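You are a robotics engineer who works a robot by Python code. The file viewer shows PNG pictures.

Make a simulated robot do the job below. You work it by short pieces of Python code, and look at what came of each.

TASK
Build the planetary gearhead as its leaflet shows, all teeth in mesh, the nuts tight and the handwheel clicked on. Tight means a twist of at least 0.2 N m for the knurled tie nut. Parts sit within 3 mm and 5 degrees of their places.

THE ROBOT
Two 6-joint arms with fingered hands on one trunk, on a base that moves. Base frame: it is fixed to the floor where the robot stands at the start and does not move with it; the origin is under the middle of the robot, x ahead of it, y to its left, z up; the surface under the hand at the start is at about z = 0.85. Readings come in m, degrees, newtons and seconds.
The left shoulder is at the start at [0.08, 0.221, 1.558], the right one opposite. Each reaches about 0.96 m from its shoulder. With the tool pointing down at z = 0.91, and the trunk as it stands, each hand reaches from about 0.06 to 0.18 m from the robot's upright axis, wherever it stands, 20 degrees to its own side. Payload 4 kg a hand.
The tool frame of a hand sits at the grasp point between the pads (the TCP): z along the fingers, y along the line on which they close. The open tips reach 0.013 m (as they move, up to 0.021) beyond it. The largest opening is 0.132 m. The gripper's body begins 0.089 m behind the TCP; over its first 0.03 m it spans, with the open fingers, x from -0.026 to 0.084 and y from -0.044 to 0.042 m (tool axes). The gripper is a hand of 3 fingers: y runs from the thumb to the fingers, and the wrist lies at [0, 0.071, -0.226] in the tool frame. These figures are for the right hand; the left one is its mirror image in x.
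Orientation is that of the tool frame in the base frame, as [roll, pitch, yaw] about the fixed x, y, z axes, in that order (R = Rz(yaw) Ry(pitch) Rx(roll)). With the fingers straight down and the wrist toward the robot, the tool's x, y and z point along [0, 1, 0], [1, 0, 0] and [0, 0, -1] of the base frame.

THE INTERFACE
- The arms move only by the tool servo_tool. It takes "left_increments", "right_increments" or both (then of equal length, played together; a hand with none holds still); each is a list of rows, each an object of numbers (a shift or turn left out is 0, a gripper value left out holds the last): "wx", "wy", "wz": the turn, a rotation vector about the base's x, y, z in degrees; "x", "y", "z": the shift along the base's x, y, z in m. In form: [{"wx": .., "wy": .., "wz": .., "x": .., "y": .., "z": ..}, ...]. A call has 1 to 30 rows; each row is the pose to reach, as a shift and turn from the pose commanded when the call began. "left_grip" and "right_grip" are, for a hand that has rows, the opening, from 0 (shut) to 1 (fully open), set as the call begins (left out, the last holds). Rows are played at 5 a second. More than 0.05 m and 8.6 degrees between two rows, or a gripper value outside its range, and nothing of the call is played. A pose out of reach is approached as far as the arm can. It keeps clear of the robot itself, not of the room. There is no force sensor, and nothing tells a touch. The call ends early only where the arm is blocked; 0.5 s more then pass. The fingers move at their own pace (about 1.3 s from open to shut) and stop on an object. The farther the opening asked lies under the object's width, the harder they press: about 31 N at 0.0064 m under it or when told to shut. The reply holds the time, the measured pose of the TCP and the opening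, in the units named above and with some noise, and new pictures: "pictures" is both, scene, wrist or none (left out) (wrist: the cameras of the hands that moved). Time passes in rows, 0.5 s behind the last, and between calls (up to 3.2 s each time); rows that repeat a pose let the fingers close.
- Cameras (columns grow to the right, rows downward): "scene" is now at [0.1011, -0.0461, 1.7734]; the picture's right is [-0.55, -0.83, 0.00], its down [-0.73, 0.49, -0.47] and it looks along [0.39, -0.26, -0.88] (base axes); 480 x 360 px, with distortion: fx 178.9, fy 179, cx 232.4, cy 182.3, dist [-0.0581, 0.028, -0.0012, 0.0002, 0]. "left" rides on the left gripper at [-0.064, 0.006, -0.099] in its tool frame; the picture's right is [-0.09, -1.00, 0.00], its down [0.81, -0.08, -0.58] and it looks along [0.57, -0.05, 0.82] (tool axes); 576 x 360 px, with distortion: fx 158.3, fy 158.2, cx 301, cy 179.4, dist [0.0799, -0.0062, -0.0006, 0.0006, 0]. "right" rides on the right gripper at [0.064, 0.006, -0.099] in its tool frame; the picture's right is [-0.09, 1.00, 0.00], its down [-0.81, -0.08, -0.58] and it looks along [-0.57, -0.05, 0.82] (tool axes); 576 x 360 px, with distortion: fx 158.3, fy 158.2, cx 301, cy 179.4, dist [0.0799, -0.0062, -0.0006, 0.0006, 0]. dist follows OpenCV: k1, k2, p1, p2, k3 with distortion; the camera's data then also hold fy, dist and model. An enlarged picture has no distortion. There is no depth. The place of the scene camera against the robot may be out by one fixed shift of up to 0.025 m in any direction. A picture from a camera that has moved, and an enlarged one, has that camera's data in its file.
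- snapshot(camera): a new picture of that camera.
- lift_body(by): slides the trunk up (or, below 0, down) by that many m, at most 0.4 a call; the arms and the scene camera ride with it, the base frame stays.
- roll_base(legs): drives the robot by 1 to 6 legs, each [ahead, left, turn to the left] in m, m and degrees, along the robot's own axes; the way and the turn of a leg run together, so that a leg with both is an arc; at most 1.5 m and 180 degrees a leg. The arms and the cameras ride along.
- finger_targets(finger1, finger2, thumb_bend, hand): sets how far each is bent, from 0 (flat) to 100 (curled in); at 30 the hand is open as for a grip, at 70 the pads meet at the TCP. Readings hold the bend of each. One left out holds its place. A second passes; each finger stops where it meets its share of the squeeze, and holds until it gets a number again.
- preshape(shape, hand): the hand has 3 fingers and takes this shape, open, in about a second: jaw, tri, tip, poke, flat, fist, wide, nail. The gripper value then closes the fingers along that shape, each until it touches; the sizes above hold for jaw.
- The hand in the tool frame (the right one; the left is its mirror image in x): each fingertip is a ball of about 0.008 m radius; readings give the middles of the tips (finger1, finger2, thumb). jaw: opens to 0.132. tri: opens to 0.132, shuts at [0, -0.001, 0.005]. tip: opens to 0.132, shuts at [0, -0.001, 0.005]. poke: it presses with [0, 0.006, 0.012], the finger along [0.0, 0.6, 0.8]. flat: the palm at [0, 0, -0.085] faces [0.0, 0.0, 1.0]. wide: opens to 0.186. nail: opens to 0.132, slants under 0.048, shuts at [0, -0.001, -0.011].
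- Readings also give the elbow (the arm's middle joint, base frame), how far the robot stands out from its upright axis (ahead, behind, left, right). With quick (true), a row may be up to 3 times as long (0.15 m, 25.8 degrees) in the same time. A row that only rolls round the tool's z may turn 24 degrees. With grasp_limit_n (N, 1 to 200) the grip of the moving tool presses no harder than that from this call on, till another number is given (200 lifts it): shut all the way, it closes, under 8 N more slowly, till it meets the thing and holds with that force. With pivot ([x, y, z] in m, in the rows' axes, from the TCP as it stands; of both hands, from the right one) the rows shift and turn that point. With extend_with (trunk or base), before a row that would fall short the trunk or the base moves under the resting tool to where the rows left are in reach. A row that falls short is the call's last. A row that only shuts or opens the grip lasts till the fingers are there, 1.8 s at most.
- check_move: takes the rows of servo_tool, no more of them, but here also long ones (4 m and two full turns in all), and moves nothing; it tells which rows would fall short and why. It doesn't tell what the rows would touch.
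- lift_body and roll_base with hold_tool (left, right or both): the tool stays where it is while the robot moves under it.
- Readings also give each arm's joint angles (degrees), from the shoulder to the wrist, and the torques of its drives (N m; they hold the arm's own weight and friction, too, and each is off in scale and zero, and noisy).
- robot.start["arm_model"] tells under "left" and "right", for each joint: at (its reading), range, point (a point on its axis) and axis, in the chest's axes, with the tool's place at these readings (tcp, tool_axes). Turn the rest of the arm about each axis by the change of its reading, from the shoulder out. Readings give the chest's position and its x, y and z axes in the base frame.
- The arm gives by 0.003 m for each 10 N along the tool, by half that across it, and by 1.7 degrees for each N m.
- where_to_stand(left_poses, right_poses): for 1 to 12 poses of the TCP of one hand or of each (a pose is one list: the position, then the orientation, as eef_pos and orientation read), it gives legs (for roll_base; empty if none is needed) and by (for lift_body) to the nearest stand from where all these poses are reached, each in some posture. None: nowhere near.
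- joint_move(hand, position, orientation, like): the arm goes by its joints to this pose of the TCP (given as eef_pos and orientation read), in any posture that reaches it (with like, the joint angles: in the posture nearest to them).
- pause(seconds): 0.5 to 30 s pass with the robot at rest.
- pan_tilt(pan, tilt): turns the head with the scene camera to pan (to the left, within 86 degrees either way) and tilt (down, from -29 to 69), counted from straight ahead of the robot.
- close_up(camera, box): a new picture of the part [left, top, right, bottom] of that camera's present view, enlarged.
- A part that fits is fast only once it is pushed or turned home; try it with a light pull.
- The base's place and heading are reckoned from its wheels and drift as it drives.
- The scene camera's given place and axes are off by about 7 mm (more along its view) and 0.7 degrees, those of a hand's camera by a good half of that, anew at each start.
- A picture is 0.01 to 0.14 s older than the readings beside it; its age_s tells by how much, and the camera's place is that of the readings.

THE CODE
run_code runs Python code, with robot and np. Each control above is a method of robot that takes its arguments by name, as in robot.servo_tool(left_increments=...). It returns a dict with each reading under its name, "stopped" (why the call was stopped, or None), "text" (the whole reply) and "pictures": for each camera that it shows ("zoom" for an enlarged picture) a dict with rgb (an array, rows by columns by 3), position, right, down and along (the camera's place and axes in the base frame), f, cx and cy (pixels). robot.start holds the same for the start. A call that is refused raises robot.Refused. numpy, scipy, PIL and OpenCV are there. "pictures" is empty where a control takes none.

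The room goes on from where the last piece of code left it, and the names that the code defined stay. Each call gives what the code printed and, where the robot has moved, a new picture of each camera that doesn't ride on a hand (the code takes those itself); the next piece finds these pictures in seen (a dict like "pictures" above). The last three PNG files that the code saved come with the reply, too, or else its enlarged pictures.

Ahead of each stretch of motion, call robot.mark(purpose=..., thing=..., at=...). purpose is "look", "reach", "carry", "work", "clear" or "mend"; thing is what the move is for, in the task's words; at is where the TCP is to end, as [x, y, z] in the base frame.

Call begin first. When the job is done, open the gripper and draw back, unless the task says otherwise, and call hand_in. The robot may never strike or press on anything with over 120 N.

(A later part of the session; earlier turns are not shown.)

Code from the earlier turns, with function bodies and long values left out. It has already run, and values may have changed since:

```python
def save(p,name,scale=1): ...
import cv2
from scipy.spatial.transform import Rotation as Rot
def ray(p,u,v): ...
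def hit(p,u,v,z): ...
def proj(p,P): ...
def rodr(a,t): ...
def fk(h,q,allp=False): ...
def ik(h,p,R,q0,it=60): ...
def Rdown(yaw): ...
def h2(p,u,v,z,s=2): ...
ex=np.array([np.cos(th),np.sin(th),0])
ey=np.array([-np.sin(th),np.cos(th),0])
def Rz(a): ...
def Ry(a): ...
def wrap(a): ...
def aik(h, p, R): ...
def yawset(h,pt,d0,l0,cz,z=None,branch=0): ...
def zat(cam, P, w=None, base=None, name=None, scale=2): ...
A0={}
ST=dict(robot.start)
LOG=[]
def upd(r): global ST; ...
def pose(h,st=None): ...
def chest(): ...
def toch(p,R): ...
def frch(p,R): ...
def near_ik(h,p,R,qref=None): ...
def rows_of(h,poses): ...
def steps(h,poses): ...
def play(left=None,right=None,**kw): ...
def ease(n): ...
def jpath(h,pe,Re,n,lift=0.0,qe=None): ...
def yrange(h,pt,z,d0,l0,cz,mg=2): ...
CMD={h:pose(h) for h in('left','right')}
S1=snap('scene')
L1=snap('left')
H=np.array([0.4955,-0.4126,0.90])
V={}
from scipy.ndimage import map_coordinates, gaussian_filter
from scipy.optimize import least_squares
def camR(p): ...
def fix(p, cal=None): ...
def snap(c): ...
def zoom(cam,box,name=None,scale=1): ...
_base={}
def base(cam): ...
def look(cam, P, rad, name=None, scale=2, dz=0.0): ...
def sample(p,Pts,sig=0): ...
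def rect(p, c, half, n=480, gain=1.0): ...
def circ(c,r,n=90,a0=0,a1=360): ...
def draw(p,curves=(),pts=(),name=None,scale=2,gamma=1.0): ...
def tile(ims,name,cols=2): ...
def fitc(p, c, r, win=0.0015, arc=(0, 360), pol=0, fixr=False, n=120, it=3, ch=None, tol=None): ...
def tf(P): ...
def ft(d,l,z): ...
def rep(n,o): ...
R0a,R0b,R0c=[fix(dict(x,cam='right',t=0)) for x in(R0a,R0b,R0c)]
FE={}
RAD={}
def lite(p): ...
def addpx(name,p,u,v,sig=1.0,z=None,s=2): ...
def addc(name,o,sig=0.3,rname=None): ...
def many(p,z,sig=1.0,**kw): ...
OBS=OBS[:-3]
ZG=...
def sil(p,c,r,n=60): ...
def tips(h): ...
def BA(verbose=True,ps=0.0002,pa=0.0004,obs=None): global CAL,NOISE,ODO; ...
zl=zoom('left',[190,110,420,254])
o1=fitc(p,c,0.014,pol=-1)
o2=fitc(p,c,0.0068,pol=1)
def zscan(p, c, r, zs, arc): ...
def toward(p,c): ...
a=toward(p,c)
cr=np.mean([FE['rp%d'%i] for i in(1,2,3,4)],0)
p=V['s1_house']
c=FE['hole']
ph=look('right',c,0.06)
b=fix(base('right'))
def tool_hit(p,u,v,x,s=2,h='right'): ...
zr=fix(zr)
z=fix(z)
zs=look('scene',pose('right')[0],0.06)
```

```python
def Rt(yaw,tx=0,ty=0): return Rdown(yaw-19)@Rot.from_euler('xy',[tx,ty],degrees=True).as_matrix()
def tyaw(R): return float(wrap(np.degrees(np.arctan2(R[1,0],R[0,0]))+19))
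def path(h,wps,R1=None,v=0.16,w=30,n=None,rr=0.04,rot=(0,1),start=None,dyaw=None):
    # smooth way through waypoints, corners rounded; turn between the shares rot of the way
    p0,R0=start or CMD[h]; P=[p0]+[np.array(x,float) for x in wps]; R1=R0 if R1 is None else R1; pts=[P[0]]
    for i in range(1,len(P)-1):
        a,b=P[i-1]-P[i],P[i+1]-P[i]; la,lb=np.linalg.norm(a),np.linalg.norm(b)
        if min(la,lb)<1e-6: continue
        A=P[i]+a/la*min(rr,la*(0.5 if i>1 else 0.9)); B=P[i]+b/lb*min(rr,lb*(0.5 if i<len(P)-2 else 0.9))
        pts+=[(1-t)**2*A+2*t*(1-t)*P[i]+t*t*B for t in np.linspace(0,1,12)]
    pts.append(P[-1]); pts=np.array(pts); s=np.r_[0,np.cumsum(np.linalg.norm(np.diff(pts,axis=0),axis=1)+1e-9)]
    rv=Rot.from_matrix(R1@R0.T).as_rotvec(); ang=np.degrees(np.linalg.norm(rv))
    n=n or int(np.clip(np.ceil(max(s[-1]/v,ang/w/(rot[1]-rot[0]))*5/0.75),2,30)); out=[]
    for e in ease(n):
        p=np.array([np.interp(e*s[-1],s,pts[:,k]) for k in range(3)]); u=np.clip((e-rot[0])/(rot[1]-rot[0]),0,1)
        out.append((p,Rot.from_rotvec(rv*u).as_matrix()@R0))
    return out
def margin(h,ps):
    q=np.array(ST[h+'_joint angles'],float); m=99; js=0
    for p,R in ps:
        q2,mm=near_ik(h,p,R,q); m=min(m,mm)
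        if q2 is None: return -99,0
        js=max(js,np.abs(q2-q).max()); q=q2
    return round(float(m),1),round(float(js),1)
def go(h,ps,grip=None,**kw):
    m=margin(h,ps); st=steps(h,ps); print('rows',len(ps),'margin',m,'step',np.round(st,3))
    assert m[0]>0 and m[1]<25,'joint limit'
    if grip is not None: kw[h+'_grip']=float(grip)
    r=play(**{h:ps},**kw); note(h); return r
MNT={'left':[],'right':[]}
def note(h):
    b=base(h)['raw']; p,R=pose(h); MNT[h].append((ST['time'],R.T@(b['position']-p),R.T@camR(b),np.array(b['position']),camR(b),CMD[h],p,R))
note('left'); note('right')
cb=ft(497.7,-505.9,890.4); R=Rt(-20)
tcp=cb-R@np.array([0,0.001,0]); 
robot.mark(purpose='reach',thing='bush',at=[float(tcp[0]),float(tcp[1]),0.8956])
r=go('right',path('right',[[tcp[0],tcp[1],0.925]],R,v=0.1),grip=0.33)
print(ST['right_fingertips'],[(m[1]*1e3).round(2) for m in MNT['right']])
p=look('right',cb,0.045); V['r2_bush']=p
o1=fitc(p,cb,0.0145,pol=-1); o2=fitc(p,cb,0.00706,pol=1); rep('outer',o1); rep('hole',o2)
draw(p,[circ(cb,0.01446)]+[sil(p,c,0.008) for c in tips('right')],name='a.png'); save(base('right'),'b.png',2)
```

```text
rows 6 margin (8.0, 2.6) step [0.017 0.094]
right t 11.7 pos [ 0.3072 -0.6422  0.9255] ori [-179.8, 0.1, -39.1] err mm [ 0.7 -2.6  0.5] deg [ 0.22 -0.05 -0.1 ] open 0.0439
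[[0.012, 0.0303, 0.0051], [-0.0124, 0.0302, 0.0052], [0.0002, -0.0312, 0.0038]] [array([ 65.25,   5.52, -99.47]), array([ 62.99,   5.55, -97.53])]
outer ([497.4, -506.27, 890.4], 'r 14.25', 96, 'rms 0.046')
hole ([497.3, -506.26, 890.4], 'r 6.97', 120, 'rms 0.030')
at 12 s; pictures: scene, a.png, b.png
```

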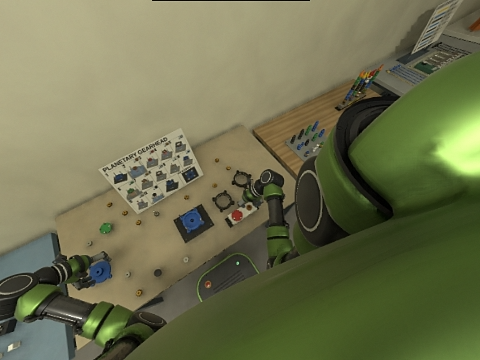

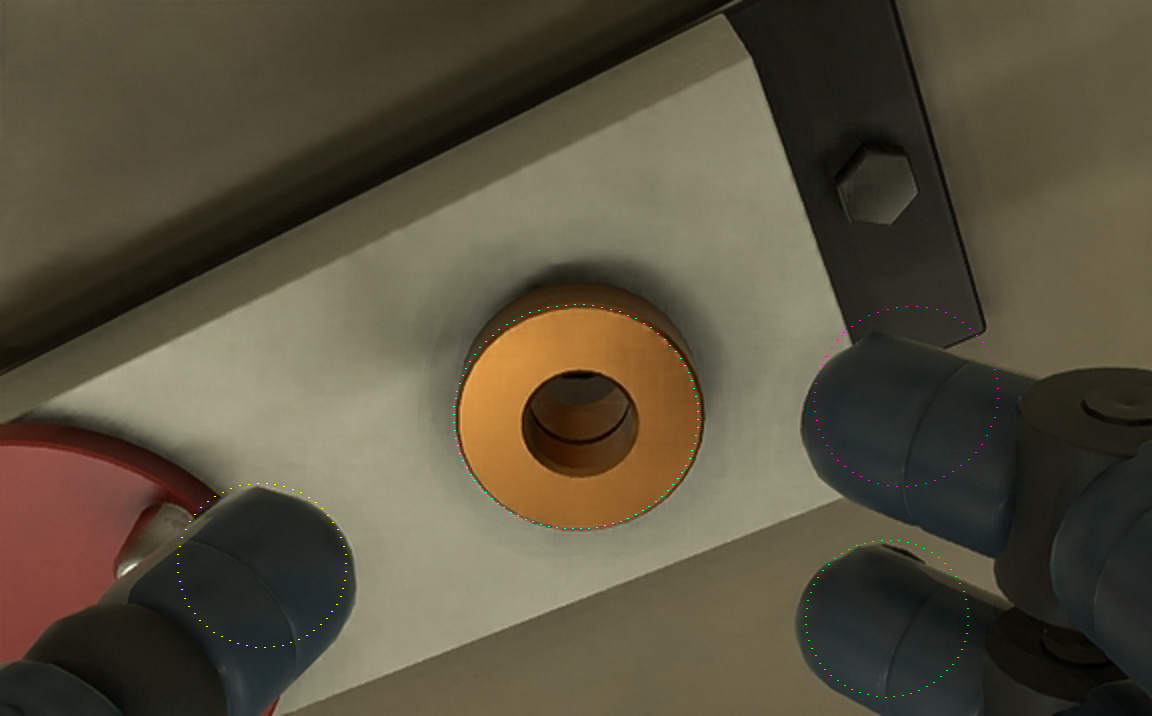

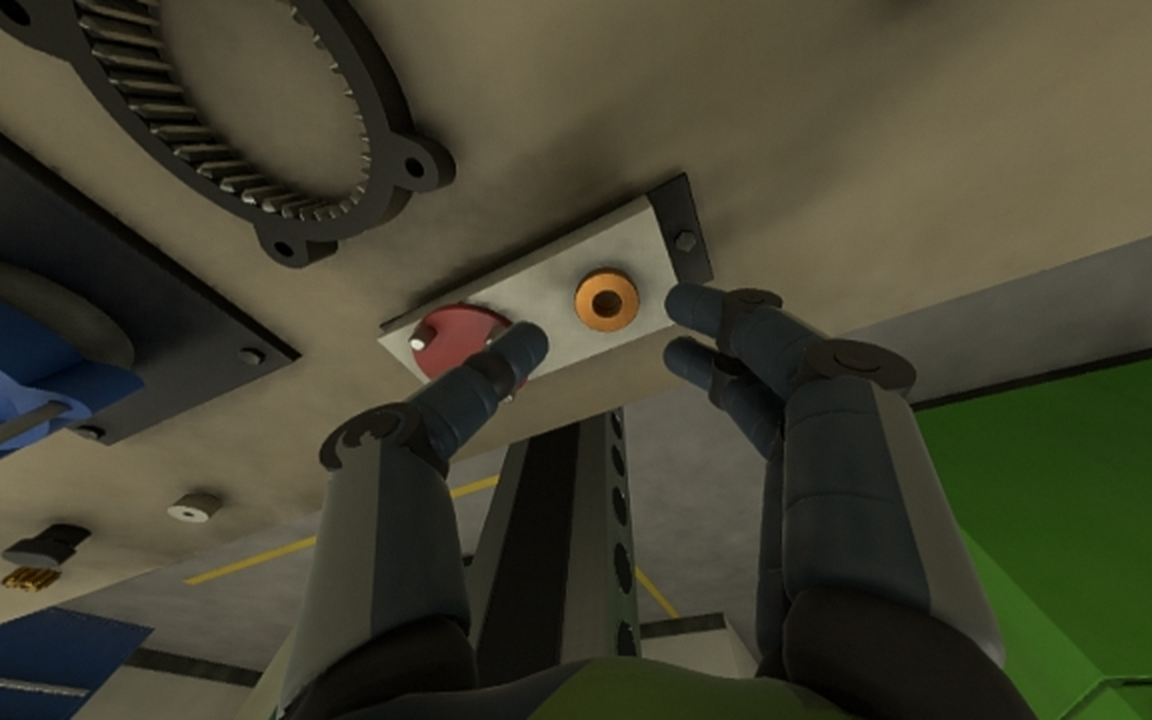

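```python
for i in range(4):
    r=robot.snapshot(camera='right'); print({k:v for k,v in r.items() if k in('time','right_eef_pos','right_orientation','right_joint angles')},r['pictures']['right']['position'],r['pictures']['right']['along'],r['pictures']['right']['age_s'])
print(r['text']); print(list(r.keys()))
for st in LOG:
    c,A=np.array(st['chest position']),np.array(st['chest axes'])
    for h in('left','right'):
        p,R=fk(h,st[h+'_joint angles']); print(st['time'],h,((A.T@p+c-np.array(st[h+'_eef_pos']))*1e3).round(1),st[h+'_eef_pos'],st[h+'_joint angles'],st['chest position'],st['robot x, y, heading'])
```

```text
{} [ 0.3525 -0.6866  1.0229] [-0.4087  0.4046 -0.8181] 0.016
{} [ 0.3525 -0.6866  1.0229] [-0.4087  0.4046 -0.8181] 0.016
{} [ 0.3525 -0.6866  1.0229] [-0.4087  0.4046 -0.8181] 0.016
{} [ 0.3525 -0.6866  1.0229] [-0.4087  0.4046 -0.8181] 0.016
taken
['stopped', 'text', 'taken', 'pictures']
7.2 left [-0.6 -0.2  0.3] [0.398, 0.3816, 1.0117] [37.9, -1.9, 0.0, 107.5, 41.9, -110.3, 90.6] [0.0031, -0.0, 1.5579] [-0.0008, -0.0016, -0.2]
7.2 right [-1.9  0.7  1.3] [0.3337, -0.3005, 1.0015] [32.5, -16.7, 0.0, 119.7, 41.0, -108.0, 88.8] [0.0031, -0.0, 1.5579] [-0.0008, -0.0016, -0.2]
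10.1 left [-1.9  0.9  0.7] [0.6016, -0.0259, 1.012] [37.9, -1.9, 0.0, 107.6, 41.9, -110.4, 90.6] [0.1032, -0.2581, 1.5581] [0.099, -0.2582, -19.0]
10.1 right [-1.1 -0.3  1. ] [0.3186, -0.6482, 1.0023] [32.5, -16.7, 0.0, 119.7, 41.0, -108.0, 88.7] [0.1032, -0.2581, 1.5581] [0.099, -0.2582, -19.0]
11.7 left [-3.7  0.6  2.2] [0.6021, -0.0257, 1.0115] [37.9, -1.9, 0.0, 107.6, 41.9, -110.4, 90.6] [0.1021, -0.2585, 1.559] [0.099, -0.2582, -19.0]
11.7 right [-3.   1.8  1.6] [0.3072, -0.6422, 0.9255] [33.9, -18.8, 0.0, 108.4, 39.4, -98.5, 79.3] [0.1021, -0.2585, 1.559] [0.099, -0.2582, -19.0]
at 12 s; pictures: none, as the robot has not moved
```

```python
bl=base('left'); print(L1['position'],bl['raw']['position'],np.degrees(Rot.from_matrix(camR(L1).T@camR(bl['raw'])).as_rotvec()))
bs=base('scene'); print(S1['position'],bs['raw']['position'],np.degrees(Rot.from_matrix(camR(S1).T@camR(bs['raw'])).as_rotvec()))
zl2=zoom('left',[190,110,420,254]); a=cv2.cvtColor(zl['rgb'],cv2.COLOR_RGB2GRAY).astype('float32')[20:150,240:340]; b=cv2.cvtColor(zl2['rgb'],cv2.COLOR_RGB2GRAY).astype('float32')[20:150,240:340]; print(cv2.phaseCorrelate(a,b))
print([(m[1]*1e3).round(2) for m in MNT['left']])
for h in MNT:
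    for m in MNT[h]: print(h,np.degrees(Rot.from_matrix(m[2]).as_rotvec()).round(2))
s2=zat('scene',H+[0,0,0.01],w=56,base=bs); rep('hole',fitc(s2,FE['hole'],0.0092,pol=1)); rep('hole',fitc(V['s1_house'],FE['hole'],0.0092,pol=1))
save(s2,'a.png')
```

```text
[ 0.6651 -0.0125  1.1114] [ 0.6658 -0.014   1.1123] [ 0.15907443 -0.09352199 -0.04780206]
[ 0.1804 -0.3302  1.7736] [ 0.1806 -0.3314  1.7736] [-0.03253643 -0.01213401  0.01455931]
((-1.0895447095131772, 0.6238045701823438), 0.8872475752653899)
[array([-64.19,   6.8 , -99.62])]
left [-26.63  29.35 -92.09]
right [-26.66 -29.    92.16]
right [-26.45 -29.01  92.13]
hole ([598.28, -224.54, 896.32], 'r 9.22', 120, 'rms 0.090')
hole ([598.3, -224.57, 896.32], 'r 9.23', 120, 'rms 0.053')
at 12 s; pictures: a.png
```

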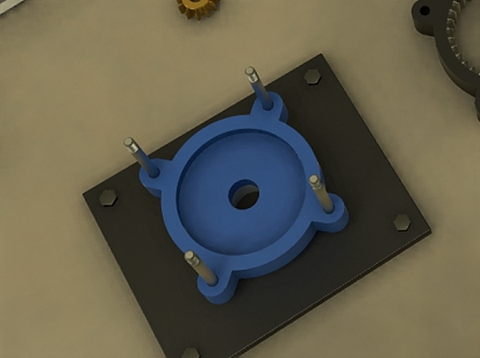

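```python
zl=fix(zl)
for q in (zl,zl2): rep('n2',fitc(q,FE['n2'],0.0125,pol=-1)); rep('g4',fitc(q,FE['g4'],0.0045,pol=1))
s3=look('scene',FE['n3'],0.02); rep('n3',fitc(s3,FE['n3'],0.0125,pol=-1));rep('n3',fitc(fix(V['s1_n3']),FE['n3'],0.0125,pol=-1))
p=look('right',FE['r1b'],0.06); rep('r1b',fitc(p,FE['r1b'],0.003,pol=1)); rep('r1c',fitc(p,FE['r1c'],0.003,pol=1));
q=fix(V['r1_house']); rep('r1b',fitc(q,FE['r1b'],0.003,pol=1)); rep('r1c',fitc(q,FE['r1c'],0.003,pol=1));
save(p,'a.png')
```

```text
n2 ([546.98, 148.71, 864.7], 'r 12.47', 120, 'rms 0.082')
g4 ([447.38, 129.98, 863.2], 'r 4.57', 103, 'rms 0.164')
n2 ([547.89, 148.7, 864.7], 'r 12.49', 120, 'rms 0.075')
g4 ([448.26, 130.03, 863.2], 'r 4.54', 99, 'rms 0.128')
n3 ([457.47, -108.91, 864.7], 'r 12.24', 120, 'rms 0.077')
n3 ([457.53, -108.96, 864.7], 'r 12.26', 120, 'rms 0.103')
r1b ([574.63, -457.52, 871.88], 'r 3.29', 120, 'rms 0.040')
r1c ([573.12, -382.37, 871.88], 'r 3.27', 120, 'rms 0.053')
r1b ([576.07, -456.7, 871.88], 'r 3.30', 120, 'rms 0.054')
r1c ([574.66, -380.71, 871.88], 'r 3.27', 120, 'rms 0.070')
at 12 s; pictures: a.png
```

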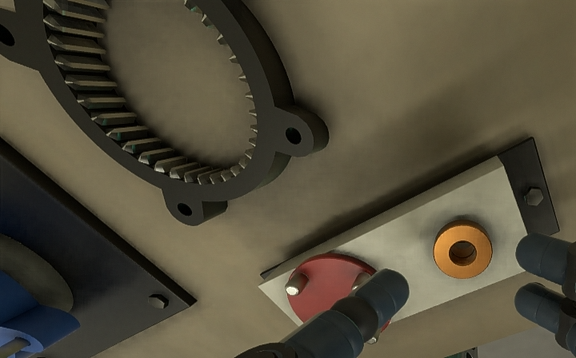

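```python
MOUNT={'right':(np.array([0.0642,0.0057,-0.099]),Rot.from_rotvec([-26.58,-29.1,92.13],degrees=True).as_matrix()),
       'left':(np.array([-0.0642,0.0057,-0.099]),Rot.from_rotvec([-26.58,29.1,-92.13],degrees=True).as_matrix())}
_hp={}
def fuse(h,z):
    # hand pose from the reading and the given camera place; the camera is then put on its mount
    k=(h,ST['time'])
    if k not in _hp:
        p,R=pose(h); mp,mR=MOUNT[h]; Rc=camR(z)@mR.T; pc=np.array(z['position'])-Rc@mp
        Rf=Rot.from_rotvec(0.5*Rot.from_matrix(Rc@R.T).as_rotvec()).as_matrix()@R; _hp[k]=(0.6*p+0.4*pc,Rf)
    p,R=_hp[k]; mp,mR=MOUNT[h]; M=R@mR
    z['given']=(np.array(z['position']),camR(z)); z.update(position=p+R@mp,right=M[:,0],down=M[:,1],along=M[:,2],hand=(p,R)); return z
def snap(c):
    p=dict(robot.snapshot(camera=c)['pictures'][c]); p['cam']=c; p['t']=ST['time']
    return fix(p if c=='scene' else fuse(c,p))
def zoom(cam,box,name=None,scale=1):
    z=dict(robot.close_up(camera=cam,box=[float(b) for b in box])['pictures']['zoom']); z['cam']=cam; z['t']=ST['time']
    if name: save(z,name,scale)
    return fix(z if cam=='scene' else fuse(cam,z))
def base(cam):
    if cam not in _base or _base[cam]['t']!=ST['time']: _base[cam]=snap(cam)
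    _base[cam]=fix(_base[cam]); return _base[cam]
def note(h):
    b=base(h)['raw']; p,R=pose(h); gp,gR=b['given']; MNT[h].append((ST['time'],R.T@(gp-p),R.T@gR,gp,gR,CMD[h],p,R,list(ST[h+'_joint angles'])))
def hp(h): return base(h)['hand']
_base.clear()
FE['rim']=FE['hole']+[0,0,0.008]; FE['r1d']=FE['r1a']+FE['r1c']-FE['r1b']; ZG['r1'].append('r1d')
CIR={'hole':(0.0092,1,'hole'),'rim':(0.0383,0,'rim'),'bush':(0.01444,-1,'bush'),'n2':(0.0124,0,'nut'),'n3':(0.0124,0,'nut'),'hub':(0.0045,1,None)}
for n in ZG['r1']: CIR[n]=(0.0033,1,'ringhole')
for n in ZG['rp']: CIR[n]=(0.00235,-1,None)
def inview(p,P,r=0,mg=3):
    v=np.array(P)-p['position']
    if v@p['along']<0.25*np.linalg.norm(v): return False
    uv=proj(p,circ(P,r,12)); Hh,W=p['rgb'].shape[:2]; return bool((uv>mg).all() and (uv[:,0]<W-mg).all() and (uv[:,1]<Hh-mg).all())
def tryc(n,p,add=True,win=0.002,minn=85):
    r,pol,rn=CIR[n]; r=RAD.get(rn,r) if rn else r; c=FE[n].copy()
    if p['t']==0: c=Rz(ODO[2])@c+[ODO[0],ODO[1],0]
    if not inview(p,c,r): return None
    o=fitc(p,c,r,pol=pol,win=win)
    if o is None: return None
    good=o['n']>=minn and abs(o['r']-r)<0.0002+0.03*r and np.linalg.norm(o['c']-c)<0.0035
    if good and add:
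        global OBS
        OBS=[x for x in OBS if not(x['n']==n and x['p']['cam']==p['cam'] and x['p']['t']==p['t'])]
        addc(n,o,0.3,rn)
    return o if good else None
def survey(cam,names,add=True,minn=85):
    b=base(cam); out={}
    for n in names:
        if inview(b,FE[n],CIR[n][0]):
            o=tryc(n,look(cam,FE[n],CIR[n][0]+0.005),add,minn=minn)
            if o: out[n]=o
    print(cam,'found',list(out)); return out
for k,p in list(V.items())+list(A0.items())+[('R0a',R0a)]:
    if k=='r2_bush': continue
    p=fix(p); got=[n for n in CIR if p['f']>400 and tryc(n,p)]; print(k,got,end=' | ')
survey('right',CIR); survey('scene',CIR); survey('left',CIR)
BA(ps=0.0006,pa=0.0013)
save(base('right'),'a.png')
```

```text
s1_house ['hole', 'rim'] | s1_bush ['r1a', 'r1b', 'r1c'] | s1_ring1 ['hole', 'rim', 'r1a', 'r1b', 'r1c', 'r1d'] | s1_ring2 ['r1a', 'r1b', 'r1d'] | s1_green [] | s1_cover ['n2'] | s1_sun ['hole'] | s1_wheel ['n2', 'n3'] | s1_n3 ['n3'] | s1_g4 ['n2'] | s1_g1 [] | s1_g8 [] | r1_bush ['bush'] | r1_red ['rp1', 'rp2', 'rp3'] | r1_house [] | l1_house ['hole', 'n3', 'r1a', 'r1c', 'r1d'] | l1_cover [] | l1_n ['n2'] | r1_h2 ['hole'] | house ['hole', 'rim', 'r1a', 'r1b', 'r1c', 'r1d'] | ring1 ['hole', 'rim', 'r1a', 'r1b', 'r1c', 'r1d'] | ring2 ['r1a', 'r1b', 'r1c', 'r1d'] | red ['r1a', 'r1b', 'r1c', 'r1d'] | green [] | cover ['n2'] | sun ['hole', 'rim'] | wheel ['n2', 'n3'] | n3 ['n3'] | g4 ['n2'] | g1 [] | g8 ['r1a'] | R0a [] | right found ['bush', 'n3', 'r1b', 'r1c', 'rp1']
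scene found ['hole', 'rim', 'n2', 'n3', 'r1a', 'r1b', 'r1c', 'r1d']
left found ['n2']
rms 0.36 0.38 odo [-0.47 -1.22 -0.1 ]
scene [-4.62  3.3  -3.35  0.06  0.31  0.  ] sd [2.15 2.54 1.14 0.16 0.13 0.09]
left [-2.1  -2.02  0.21 -0.1   0.29 -0.15] sd [0.75 0.76 1.06 0.17 0.12 0.1 ]
right [-1.79  2.17  0.19 -0.16  0.1  -0.33] sd [0.66 0.67 0.87 0.16 0.12 0.11]
bFL [ 655.29 -153.05  862.4 ] [0.8 0.7 1.1]; bFR [ 655.47 -296.57  862.39] [0.8 0.7 1.1]; bNL [ 541.73 -152.68  862.39] [0.9 0.8 1.1]; bNR [ 541.51 -296.63  862.39] [0.8 0.7 1.1]; bush [ 497.8  -506.06  890.28] [0.6 0.5 1. ]; cvL [597.68 299.   859.59] [1.2 1.1 1.8]; cvN [586.61 223.75 859.59] [1.1 0.9 1.8]; cvR [662.07 212.95 859.59] [1.2 0.9 1.8]; g4 [447.85 130.3  864.17] [1.  0.7 1.4]; hole [ 598.17 -224.84  896.97] [0.5 0.4 0.7]; hub [629.96 256.26 873.22] [1.3 1.  2.7]; n2 [547.08 148.8  865.72] [0.6 0.5 0.8]; n3 [ 457.09 -109.38  865.72] [0.5 0.5 0.8]; r1a [ 652.35 -455.31  871.96] [0.6 0.5 0.7]; r1b [ 576.18 -456.99  871.96] [0.5 0.4 0.7]; r1c [ 574.74 -380.74  871.95] [0.5 0.4 0.7]; r1d [ 650.92 -379.28  871.96] [0.6 0.5 0.7]; rim [ 597.98 -224.86  905.81] [0.6 0.5 1.4]; rp1 [ 520.53 -420.85  901.12] [0.5 0.4 0.7]; rp2 [ 506.23 -451.67  901.11] [0.5 0.4 0.7]; rp3 [ 475.61 -437.39  901.12] [0.5 0.5 0.7]; rp4 [ 490.01 -406.71  901.11] [0.8 0.7 0.7]; tFL [ 636.12 -186.65  963.25] [0.7 0.7 0.8]; tFR [ 635.7  -262.61  963.25] [0.7 0.7 0.8]; tNL [ 560.   -186.25  963.25] [0.6 0.6 0.8]; tNR [ 560.09 -262.89  963.25] [0.6 0.6 0.8]; wheel [476.22  24.95 873.14] [0.9 0.8 1.3]; 
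{'bush': 14.51, 'hole': 9.17, 'nut': 12.25, 'rim': 38.2, 'ringhole': 3.4}
bad []
at 12 s; pictures: a.png
```

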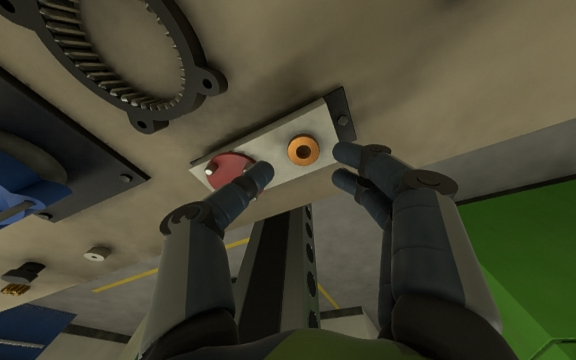

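```python
def sync(h): CMD[h]=hp(h)
def hold(h,n=1): return [CMD[h]]*n
def grip(h,g,n=1,**kw):
    r=play(**{h:hold(h,n)},**{h+'_grip':float(g)},**kw); note(h); print(np.round(np.array(ST[h+'_fingertips'])*1e3,1).tolist(),ST[h+'_bend']); return r
sync('right'); R=Rt(-20); cb=FE['bush']; tcp=cb-R@np.array([0,0.001,0]); tcp[2]=0.8955
r=go('right',path('right',[tcp],R,v=0.045))
p=look('right',cb,0.04); o1=fitc(p,cb,0.0145,pol=-1); rep('bush',o1)
def intool(h,o,r):
    # centre of a fitted circle of true radius r, in the tool frame
    p=o['p']; c=p['position']+(o['c']-p['position'])*r/o['r']; P,R=p['hand']; return R.T@(c-P)
print(intool('right',o1,0.0145)*1e3)
draw(p,[circ(o1['c'],o1['r'])]+[sil(p,c,0.008) for c in tips('right')],name='a.png')
```

```text
rows 5 margin (17.4, 1.4) step [0.008 0.062]
right t 13.2 pos [ 0.3081 -0.6404  0.8957] ori [-179.9, 0.0, -39.1] err mm [ 1.5 -0.6  0.2] deg [ 0.08 -0.06 -0.1 ] open 0.0439
bush ([497.76, -506.36, 890.28], 'r 14.46', 83, 'rms 0.045')
[-1.19833256  1.58031814  6.18859208]
at 13 s; pictures: scene, a.png
```

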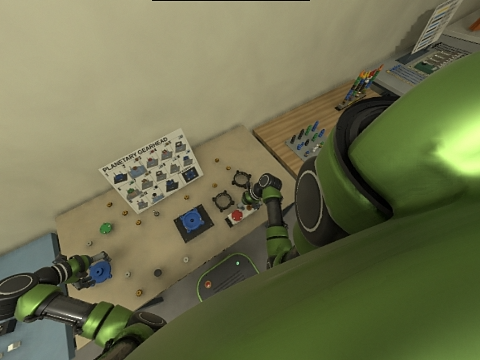

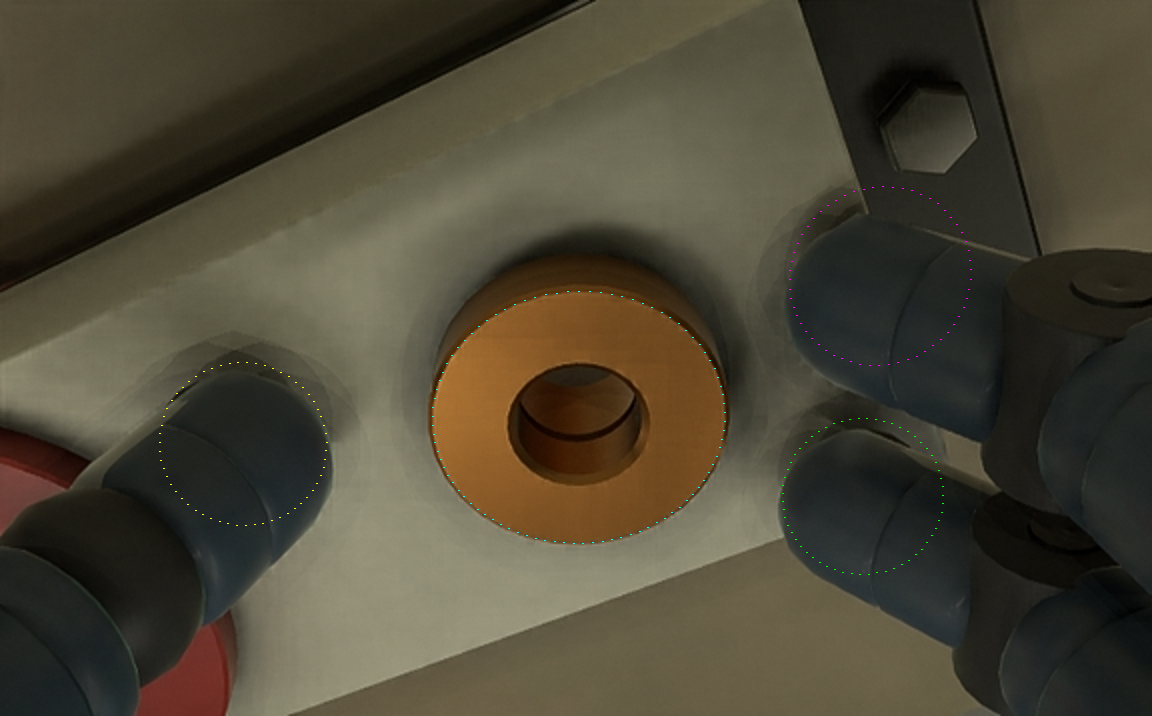

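```python
P,R=CMD['right']; P2=P+R@np.array([-0.001,0.0005,0.0013])
r=go('right',[(P2,R)]*4,grip=0.0,grasp_limit_n=15); print(ST['right_fingertips'],ST['right_bend'])
p=look('right',cb,0.04); o1=fitc(p,cb,0.0145,pol=-1); rep('bush',o1); o2=fitc(p,cb,0.00706,pol=0); rep('hole',o2)
print(intool('right',o1,0.0145)*1e3)
draw(p,[circ(o1['c'],o1['r'])]+[sil(p,c,0.008) for c in tips('right')],name='a.png')
```

```text
rows 4 margin (21.0, 1.0) step [0.002 0.   ]
right t 14.6 pos [ 0.3063 -0.6405  0.8958] ori [179.9, 0.1, -39.2] err mm [ 0.8 -1.   1.6] deg [-0.01  0.14 -0.2 ] open 0.0235
[[0.012, 0.0194, 0.0046], [-0.0113, 0.0183, 0.0043], [-0.0004, -0.019, 0.0028]] [63.0, 64.0, 63.0]
bush ([497.41, -506.03, 890.28], 'r 14.51', 59, 'rms 0.045')
hole ([497.37, -506.0, 890.28], 'r 7.10', 120, 'rms 0.027')
[-0.48877607  0.600571    5.71582025]
at 15 s; pictures: scene, a.png
```

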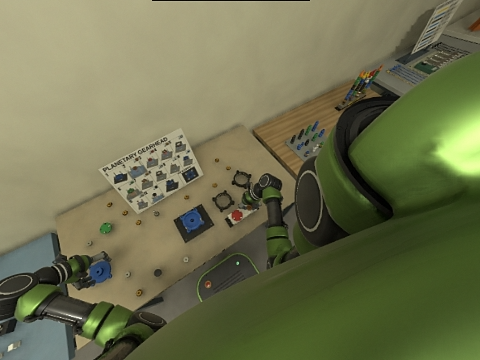

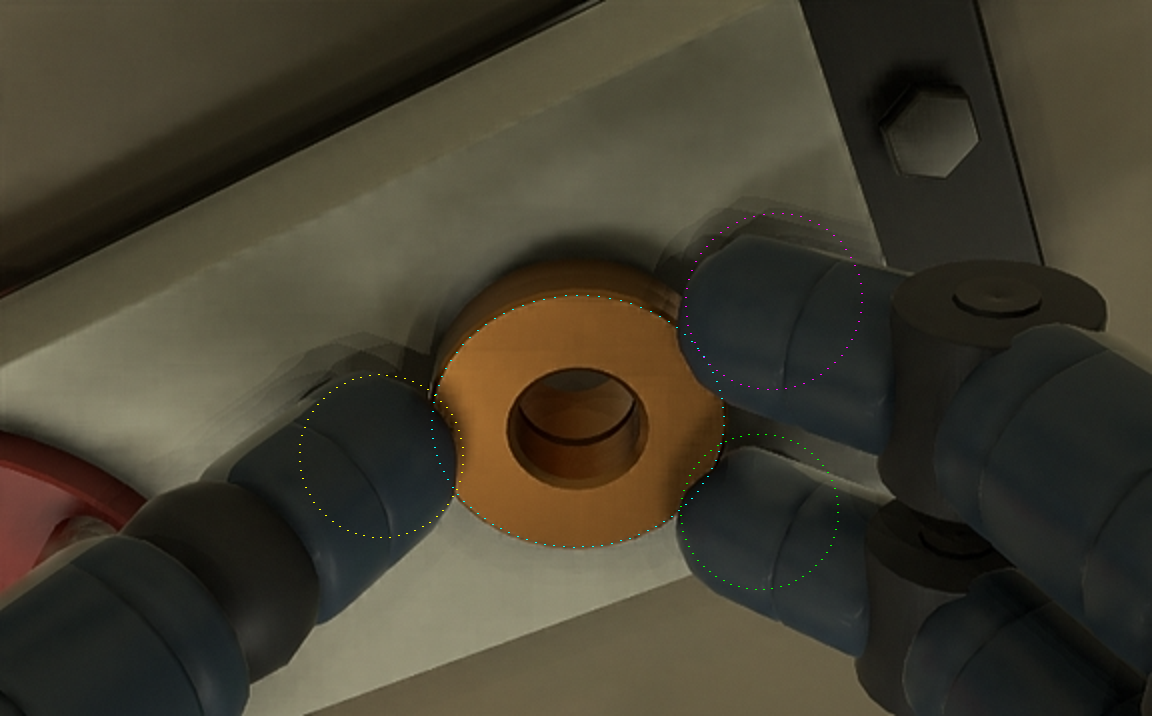

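```python
robot.mark(purpose='carry',thing='bush',at=[0.492,-0.407,0.91])
P,R=CMD['right']; r=go('right',path('right',[P+[0,0,0.03]],v=0.04)); print(ST['right_fingertips'],ST['right_bend'])
P,R=hp('right'); c=P+R@np.array([-0.0005,0.0006,0.0057])
p=look('right',c,0.04); o1=fitc(p,c,0.0145,pol=-1); rep('bush',o1); o2=fitc(p,c,0.00706,pol=0); rep('hole',o2)
print(intool('right',o1,0.0145)*1e3,intool('right',o2,0.0071)*1e3)
draw(p,[circ(o1['c'],o1['r'])],name='a.png'); look('scene',c,0.04,'b.png')
```

```text
rows 6 margin (17.2, 1.3) step [0.007 0.   ]
right t 16.4 pos [ 0.3048 -0.6401  0.9242] ori [180.0, 0.2, -39.2] err mm [-0.7 -0.6  0. ] deg [ 0.13  0.16 -0.2 ] open 0.0195
[[0.012, 0.0152, 0.004], [-0.012, 0.0133, 0.004], [-0.0001, -0.0148, 0.0019]] [67.0, 67.0, 65.0]
bush ([496.77, -505.83, 918.62], 'r 14.48', 30, 'rms 0.078')
hole ([496.29, -503.94, 918.62], 'r 6.17', 63, 'rms 0.070')
[ 0.21912271 -0.3251084   5.85783096] [-10.33697539  -2.78316997  21.65051535]
at 16 s; pictures: scene, a.png, b.png
```

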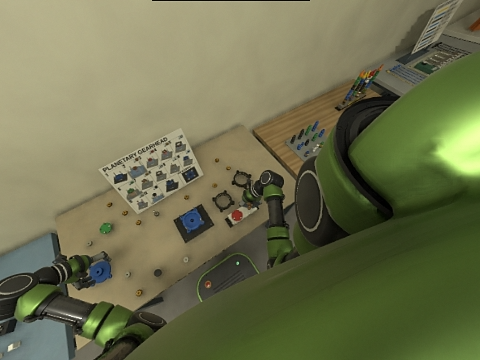

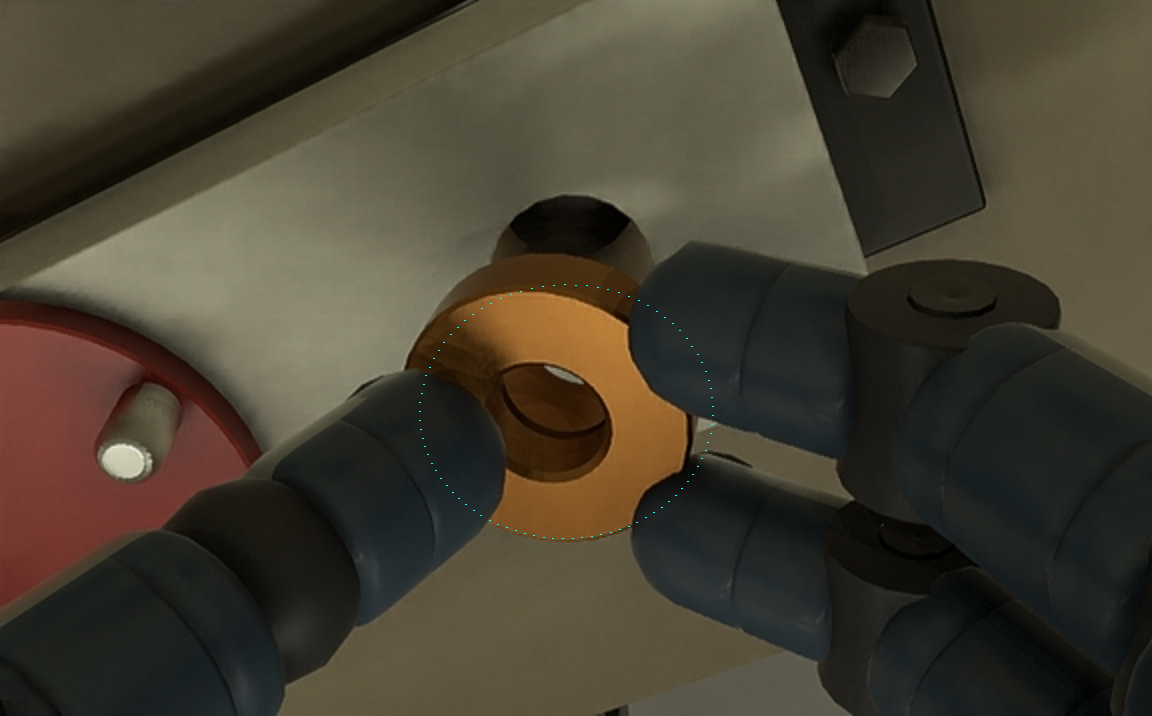

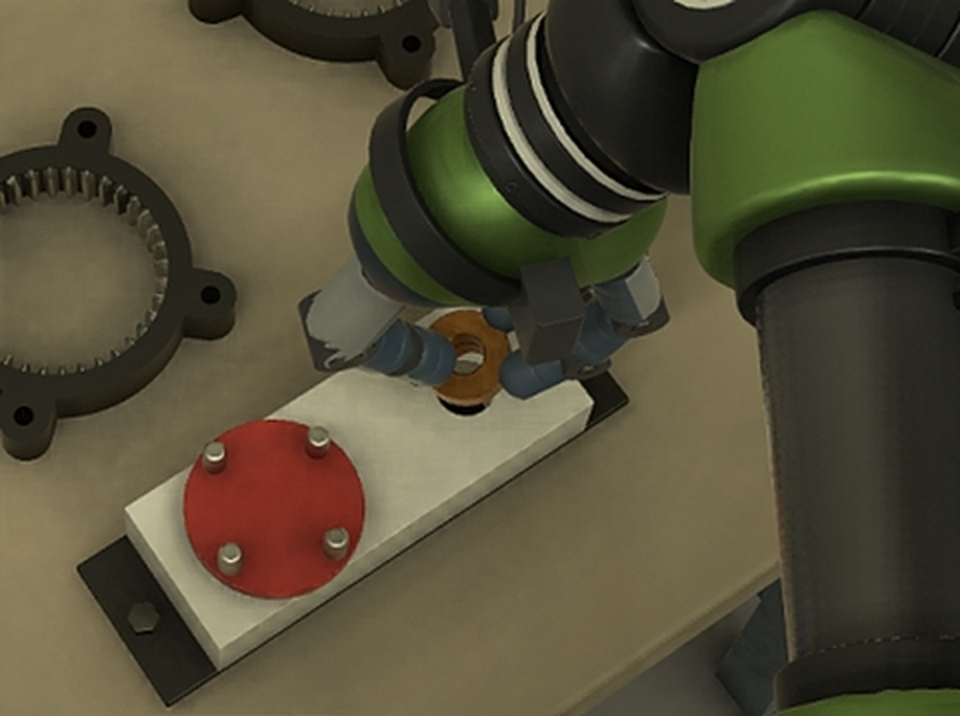

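```python
def edge_pts(p,C,win,pol=0,sig=0.6,im=None):
    # strongest edge across the projected curve C (n x 3); returns pixels, normals, strength
    uv=proj(p,C); t=np.gradient(uv,axis=0); t/=np.linalg.norm(t,axis=1)[:,None]+1e-12; nn=np.c_[t[:,1],-t[:,0]]
    if ((uv-uv.mean(0))*nn).sum()<0: nn=-nn
    s=np.arange(-win-2,win+2.01,1/3); Q=uv[:,None]+s[None,:,None]*nn[:,None]
    im=gaussian_filter(p['rgb'].astype(float),(sig,sig,0)) if im is None else im
    I=np.stack([map_coordinates(im[...,k],[Q[...,1],Q[...,0]],order=1,cval=np.nan) for k in range(3)],-1); G=np.gradient(I,axis=1)
    g=np.nan_to_num(np.linalg.norm(G,axis=2) if pol==0 else np.maximum(pol*G.sum(2)/1.7,0)); g[:,:6]=0; g[:,-6:]=0
    j=g.argmax(1); k=np.arange(len(j)); m=g[k,j]; jj=np.clip(j,2,len(s)-3); y0,y1,y2=g[k,jj-2],g[k,jj],g[k,jj+2]
    off=np.clip((y0-y2)/(y0-2*y1+y2-1e-9),-2,2); ok=(j>6)&(j<len(s)-7)&(m>0.2*np.percentile(m,70))&(m>0.3)
    return uv+(s[jj]+off/3)[:,None]*nn,nn,ok
def fit3(pics,model,c,R,free=(0,1,2,3,4),wins=(10,6,3,2),prior=None):
    # model: list of (points n x 3 in part axes, polarity); pose c,R refined against the edges of the pictures
    c=np.array(c,float); R=np.array(R); free=list(free); ims=[gaussian_filter(p['rgb'].astype(float),(.6,.6,0)) for p in pics]
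    for w in wins:
        D=[]
        for p,im in zip(pics,ims):
            for M,pol in model:
                e,nn,ok=edge_pts(p,c+M@R.T,w,pol,im=im); D.append((p,M[ok],e[ok],nn[ok]))
        def f(x):
            y=np.zeros(6); y[free]=x; R2=Rot.from_rotvec(y[3:]*50).as_matrix()@R
            return np.concatenate([((proj(p,c+y[:3]+M@R2.T)-e)*nn).sum(1) for p,M,e,nn in D if len(M)])
        x=np.zeros(len(free))
        for fs in (w/2,max(w/8,0.35)): x=least_squares(f,x,loss='cauchy',f_scale=fs,x_scale=1e-3).x
        res=f(x); y=np.zeros(6); y[free]=x; c=c+y[:3]; R=Rot.from_rotvec(y[3:]*50).as_matrix()@R
    inl=np.abs(res)<0.8
    return dict(c=c,R=R,n=int(inl.sum()),N=sum(len(M) for M,_ in model)*len(pics),rms=float(res[inl].std()),curves=[c+M@R.T for M,_ in model])
def cm(r,z=0,x=0,y=0,n=90,a0=0,a1=360):
    a=np.radians(np.linspace(a0,a1,n,endpoint=False)); return np.c_[x+r*np.cos(a),y+r*np.sin(a),z+0*a]
R_T=np.c_[ex,ey,[0,0,1]]
def rep3(nm,o,h=None):
    s='%s %s tilt(d,l) %s yaw %.2f n %d/%d rms %.2f'%(nm,tf(o['c']).tolist(),np.degrees(np.arcsin([o['R'][:,2]@ex,o['R'][:,2]@ey])).round(2),np.degrees(np.arctan2(o['R'][:,0]@ey,o['R'][:,0]@ex)),o['n'],o['N'],o['rms'])
    if h: P,R=hp(h); s+=' | in tool %s axis %s'%((R.T@(o['c']-P)*1e3).round(2),np.degrees(np.arcsin((R.T@o['R'][:,2])[:2])).round(2))
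    print(s)
BUSH=[(cm(0.0145),-1),(cm(0.00708),1)]
best=None
for tl in (10,18,26):
    R0=Rot.from_rotvec(R[:,0]*np.radians(-tl)).as_matrix()@R_T
    o=fit3([p],BUSH,h2(p,548,421,c[2]-0.001),R0,wins=(12,8,5,3,2)); rep3('bush',o,'right')
    if best is None or o['n']>best['n']: best=o
draw(p,best['curves']+[best['c']+cm(0.015,-0.0075)@best['R'].T,best['c']+cm(0.009,-0.018)@best['R'].T],name='a.png')
rep('holder hole',fitc(p,ft(497.6,-506,882.3),0.0105,pol=1,arc=(-80,40)))
print(ST['right_joint torques'])
```

```text
bush [496.91, -503.3, 917.7] tilt(d,l) [ 3.53 12.2 ] yaw -0.44 n 107/180 rms 0.19 | in tool [-0.43 -2.75  6.61] axis [ -0.97 -12.64]
bush [496.87, -503.29, 917.63] tilt(d,l) [ 3.61 12.21] yaw -0.47 n 108/180 rms 0.20 | in tool [-0.47 -2.74  6.68] axis [ -0.9  -12.68]
bush [496.91, -503.3, 917.69] tilt(d,l) [ 3.55 12.2 ] yaw -0.39 n 107/180 rms 0.19 | in tool [-0.43 -2.75  6.62] axis [ -0.95 -12.65]
holder hole ([495.95, -506.59, 882.3], 'r 9.90', 120, 'rms 0.046')
[-0.02, 1.13, -0.88, 6.98, 0.35, -0.22, -0.13]
at 16 s; pictures: a.png
```

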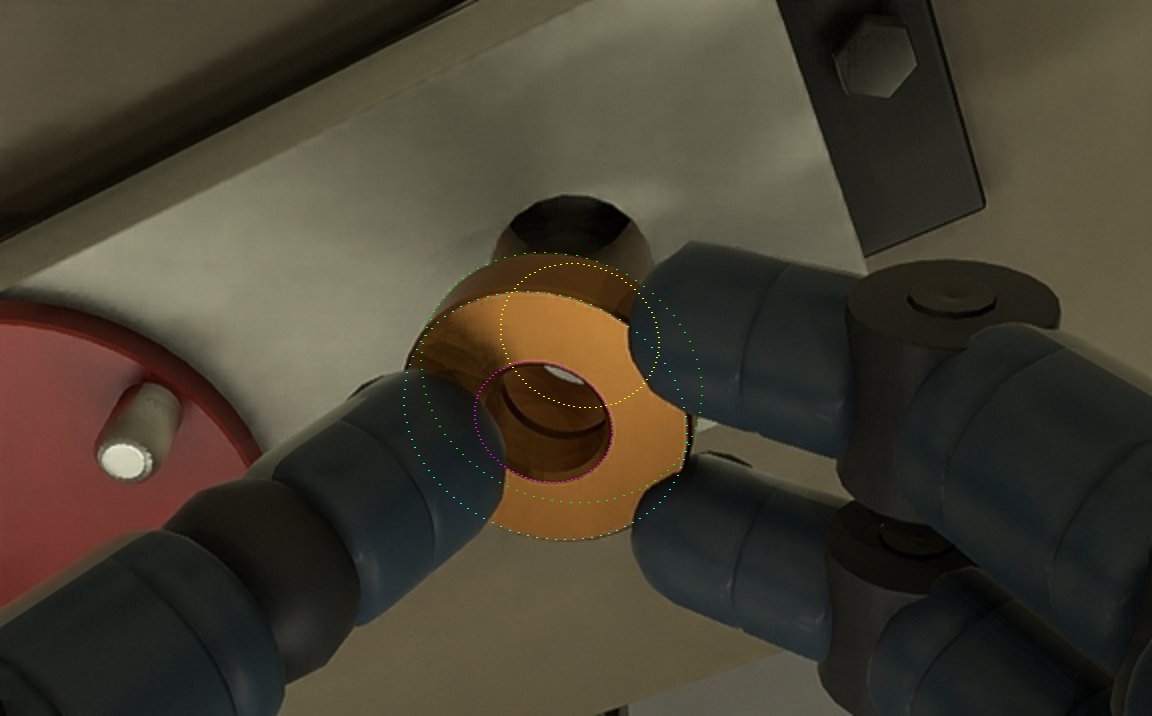

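```python
def held(h,o):
    P,R=hp(h); return R.T@(o['c']-P),R.T@o['R']
def level(R,axis_tool):
    a=R@axis_tool; v=np.cross(a,[0,0,1.]); s=np.linalg.norm(v)
    return Rot.from_rotvec(v/(s+1e-12)*np.arcsin(s)).as_matrix()@R
robot.mark(purpose='mend',thing='bush',at=[0.305,-0.642,0.897])
ct,Rp_=held('right',best); sync('right'); R2=level(CMD['right'][1],Rp_[:,2])
T=ft(496.8,-506.3,904)-R2@ct
r=go('right',path('right',[T],R2,v=0.04,w=20)); print(ST['right_fingertips'])
P,R=hp('right'); p=look('right',P+R@ct,0.04); o=fit3([p],BUSH,P+R@ct,R@Rp_,wins=(12,8,5,3,2)); rep3('bush',o,'right')
draw(p,o['curves']+[circ(ft(496.8,-506.3,882.3),0.0099)],name='a.png')
```

```text
rows 5 margin (9.8, 2.9) step [0.004 3.399]
right t 18.0 pos [ 0.3022 -0.6429  0.9091] ori [-167.6, 0.8, -39.0] err mm [-0.5  1.1 -0.8] deg [-0.28  0.1   0.1 ] open 0.0182
[[0.0117, 0.0166, 0.0054], [-0.0124, 0.0148, 0.0034], [0.0, -0.0134, 0.0019]]
bush [495.36, -505.8, 902.44] tilt(d,l) [-1.13 -1.54] yaw 0.08 n 95/180 rms 0.18 | in tool [-0.35 -1.92  6.87] axis [ -1.33 -10.58]
at 18 s; pictures: scene, a.png
```

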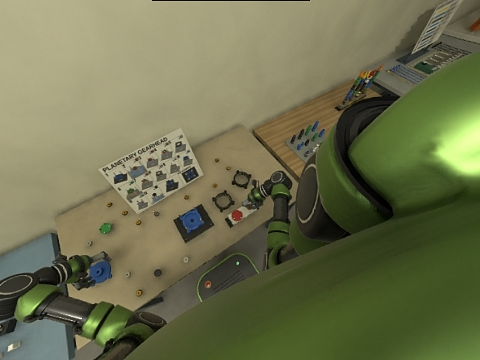

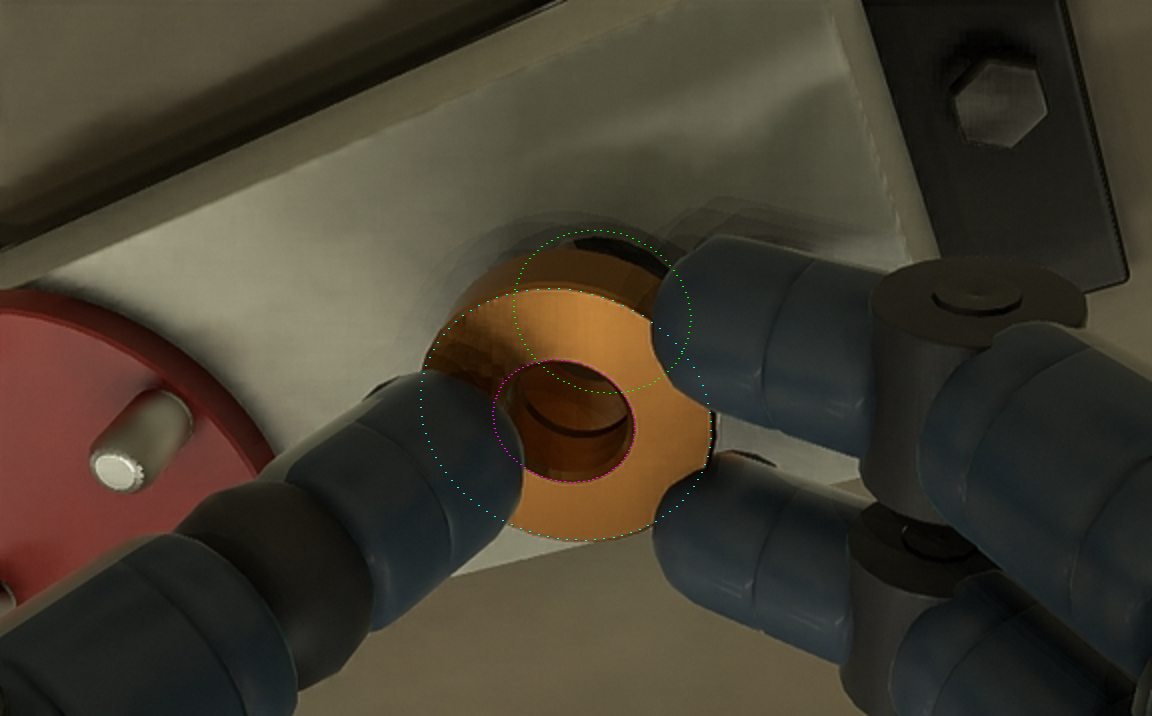

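```python
P,R=CMD['right']; d=ft(496.2,-506.4,892.0)-o['c']
r=go('right',path('right',[P+[d[0],d[1],-0.001],P+d],v=0.02,rr=0.002))
P,R=hp('right'); p=look('right',P+R@ct,0.04); o=fit3([p],BUSH,P+R@ct,o['R'],wins=(12,8,5,3,2)); rep3('bush',o,'right')
draw(p,o['curves'],name='a.png')
```

```text
rows 4 margin (10.0, 1.3) step [0.004 0.   ]
right t 19.3 pos [ 0.3033 -0.6441  0.8986] ori [-167.4, 0.8, -38.9] err mm [-0.   0.8 -0.9] deg [-0.13 -0.02  0.19] open 0.0185
bush [496.54, -507.07, 892.77] tilt(d,l) [-0.49 -2.14] yaw 0.07 n 90/180 rms 0.20 | in tool [-0.22 -1.71  6.92] axis [ -0.54 -10.43]
at 19 s; pictures: scene, a.png
```

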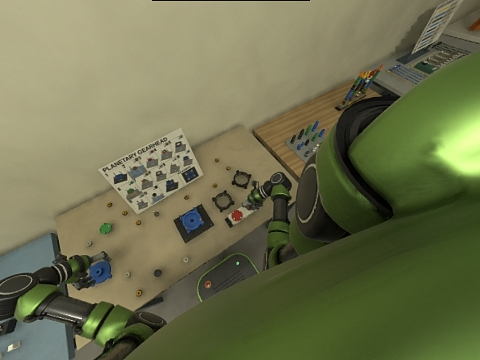

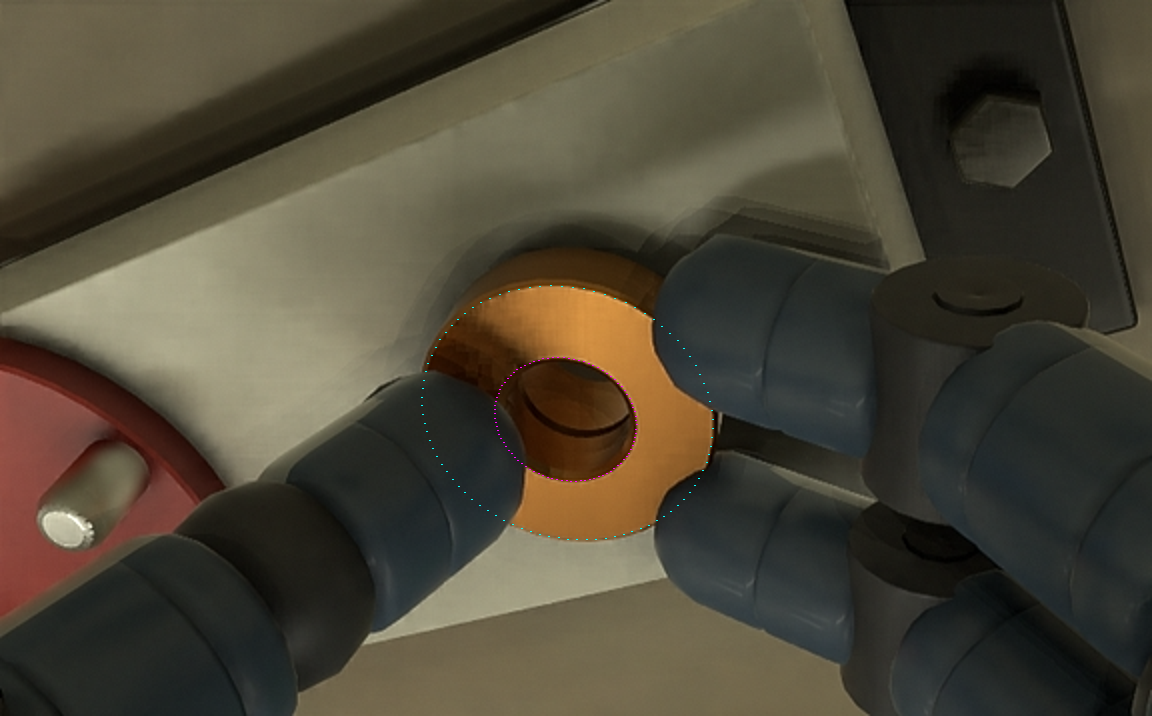

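```python
P,R=CMD['right']; T=ft(497,-506.3,925)
r=go('right',[(P+[0,0,0.0005],R)]+path('right',[P+[0,0,0.008],T],Rt(-20),v=0.04,w=20,rot=(0.15,1)),grip=0.32)
r=upd(robot.preshape(shape='nail',hand='right')); print(ST['right_fingertips'],ST['right_opening'],ST['right_bend'])
r=grip('right',0.30,n=3)
cb=FE['bush']; p=look('right',cb,0.05); o=fit3([p],BUSH,cb,R_T,wins=(12,8,5,3,2)); rep3('bush',o,'right')
draw(p,o['curves']+[sil(p,c,0.008) for c in tips('right')],name='a.png'); look('scene',hp('right')[0],0.05,'b.png')
```

```text
rows 6 margin (10.4, 3.4) step [0.007 3.99 ]
right t 21.9 pos [ 0.3075 -0.64    0.9243] ori [179.8, -0.1, -38.8] err mm [ 2.4  0.5 -0.7] deg [-0.22  0.05  0.2 ] open 0.0424
[[0.0122, 0.0729, 0.0059], [-0.0119, 0.0721, 0.0058], [-0.0001, -0.0742, 0.0062]] 0.1313 [31.0, 31.0, 30.0]
right t 25.2 pos [ 0.3075 -0.6401  0.9242] ori [179.8, -0.1, -38.9] err mm [ 2.4  0.4 -0.8] deg [-0.22  0.05  0.1 ] open 0.0393
[[12.2, 28.2, -10.9], [-12.0, 28.2, -10.8], [0.6, -28.7, -13.0]] [62.0, 62.0, 48.0]
bush [497.88, -505.32, 890.71] tilt(d,l) [-0.77  0.11] yaw 0.00 n 166/180 rms 0.21 | in tool [-0.71  0.61 33.74] axis [-0.59  0.31]
at 25 s; pictures: scene, a.png, b.png
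```

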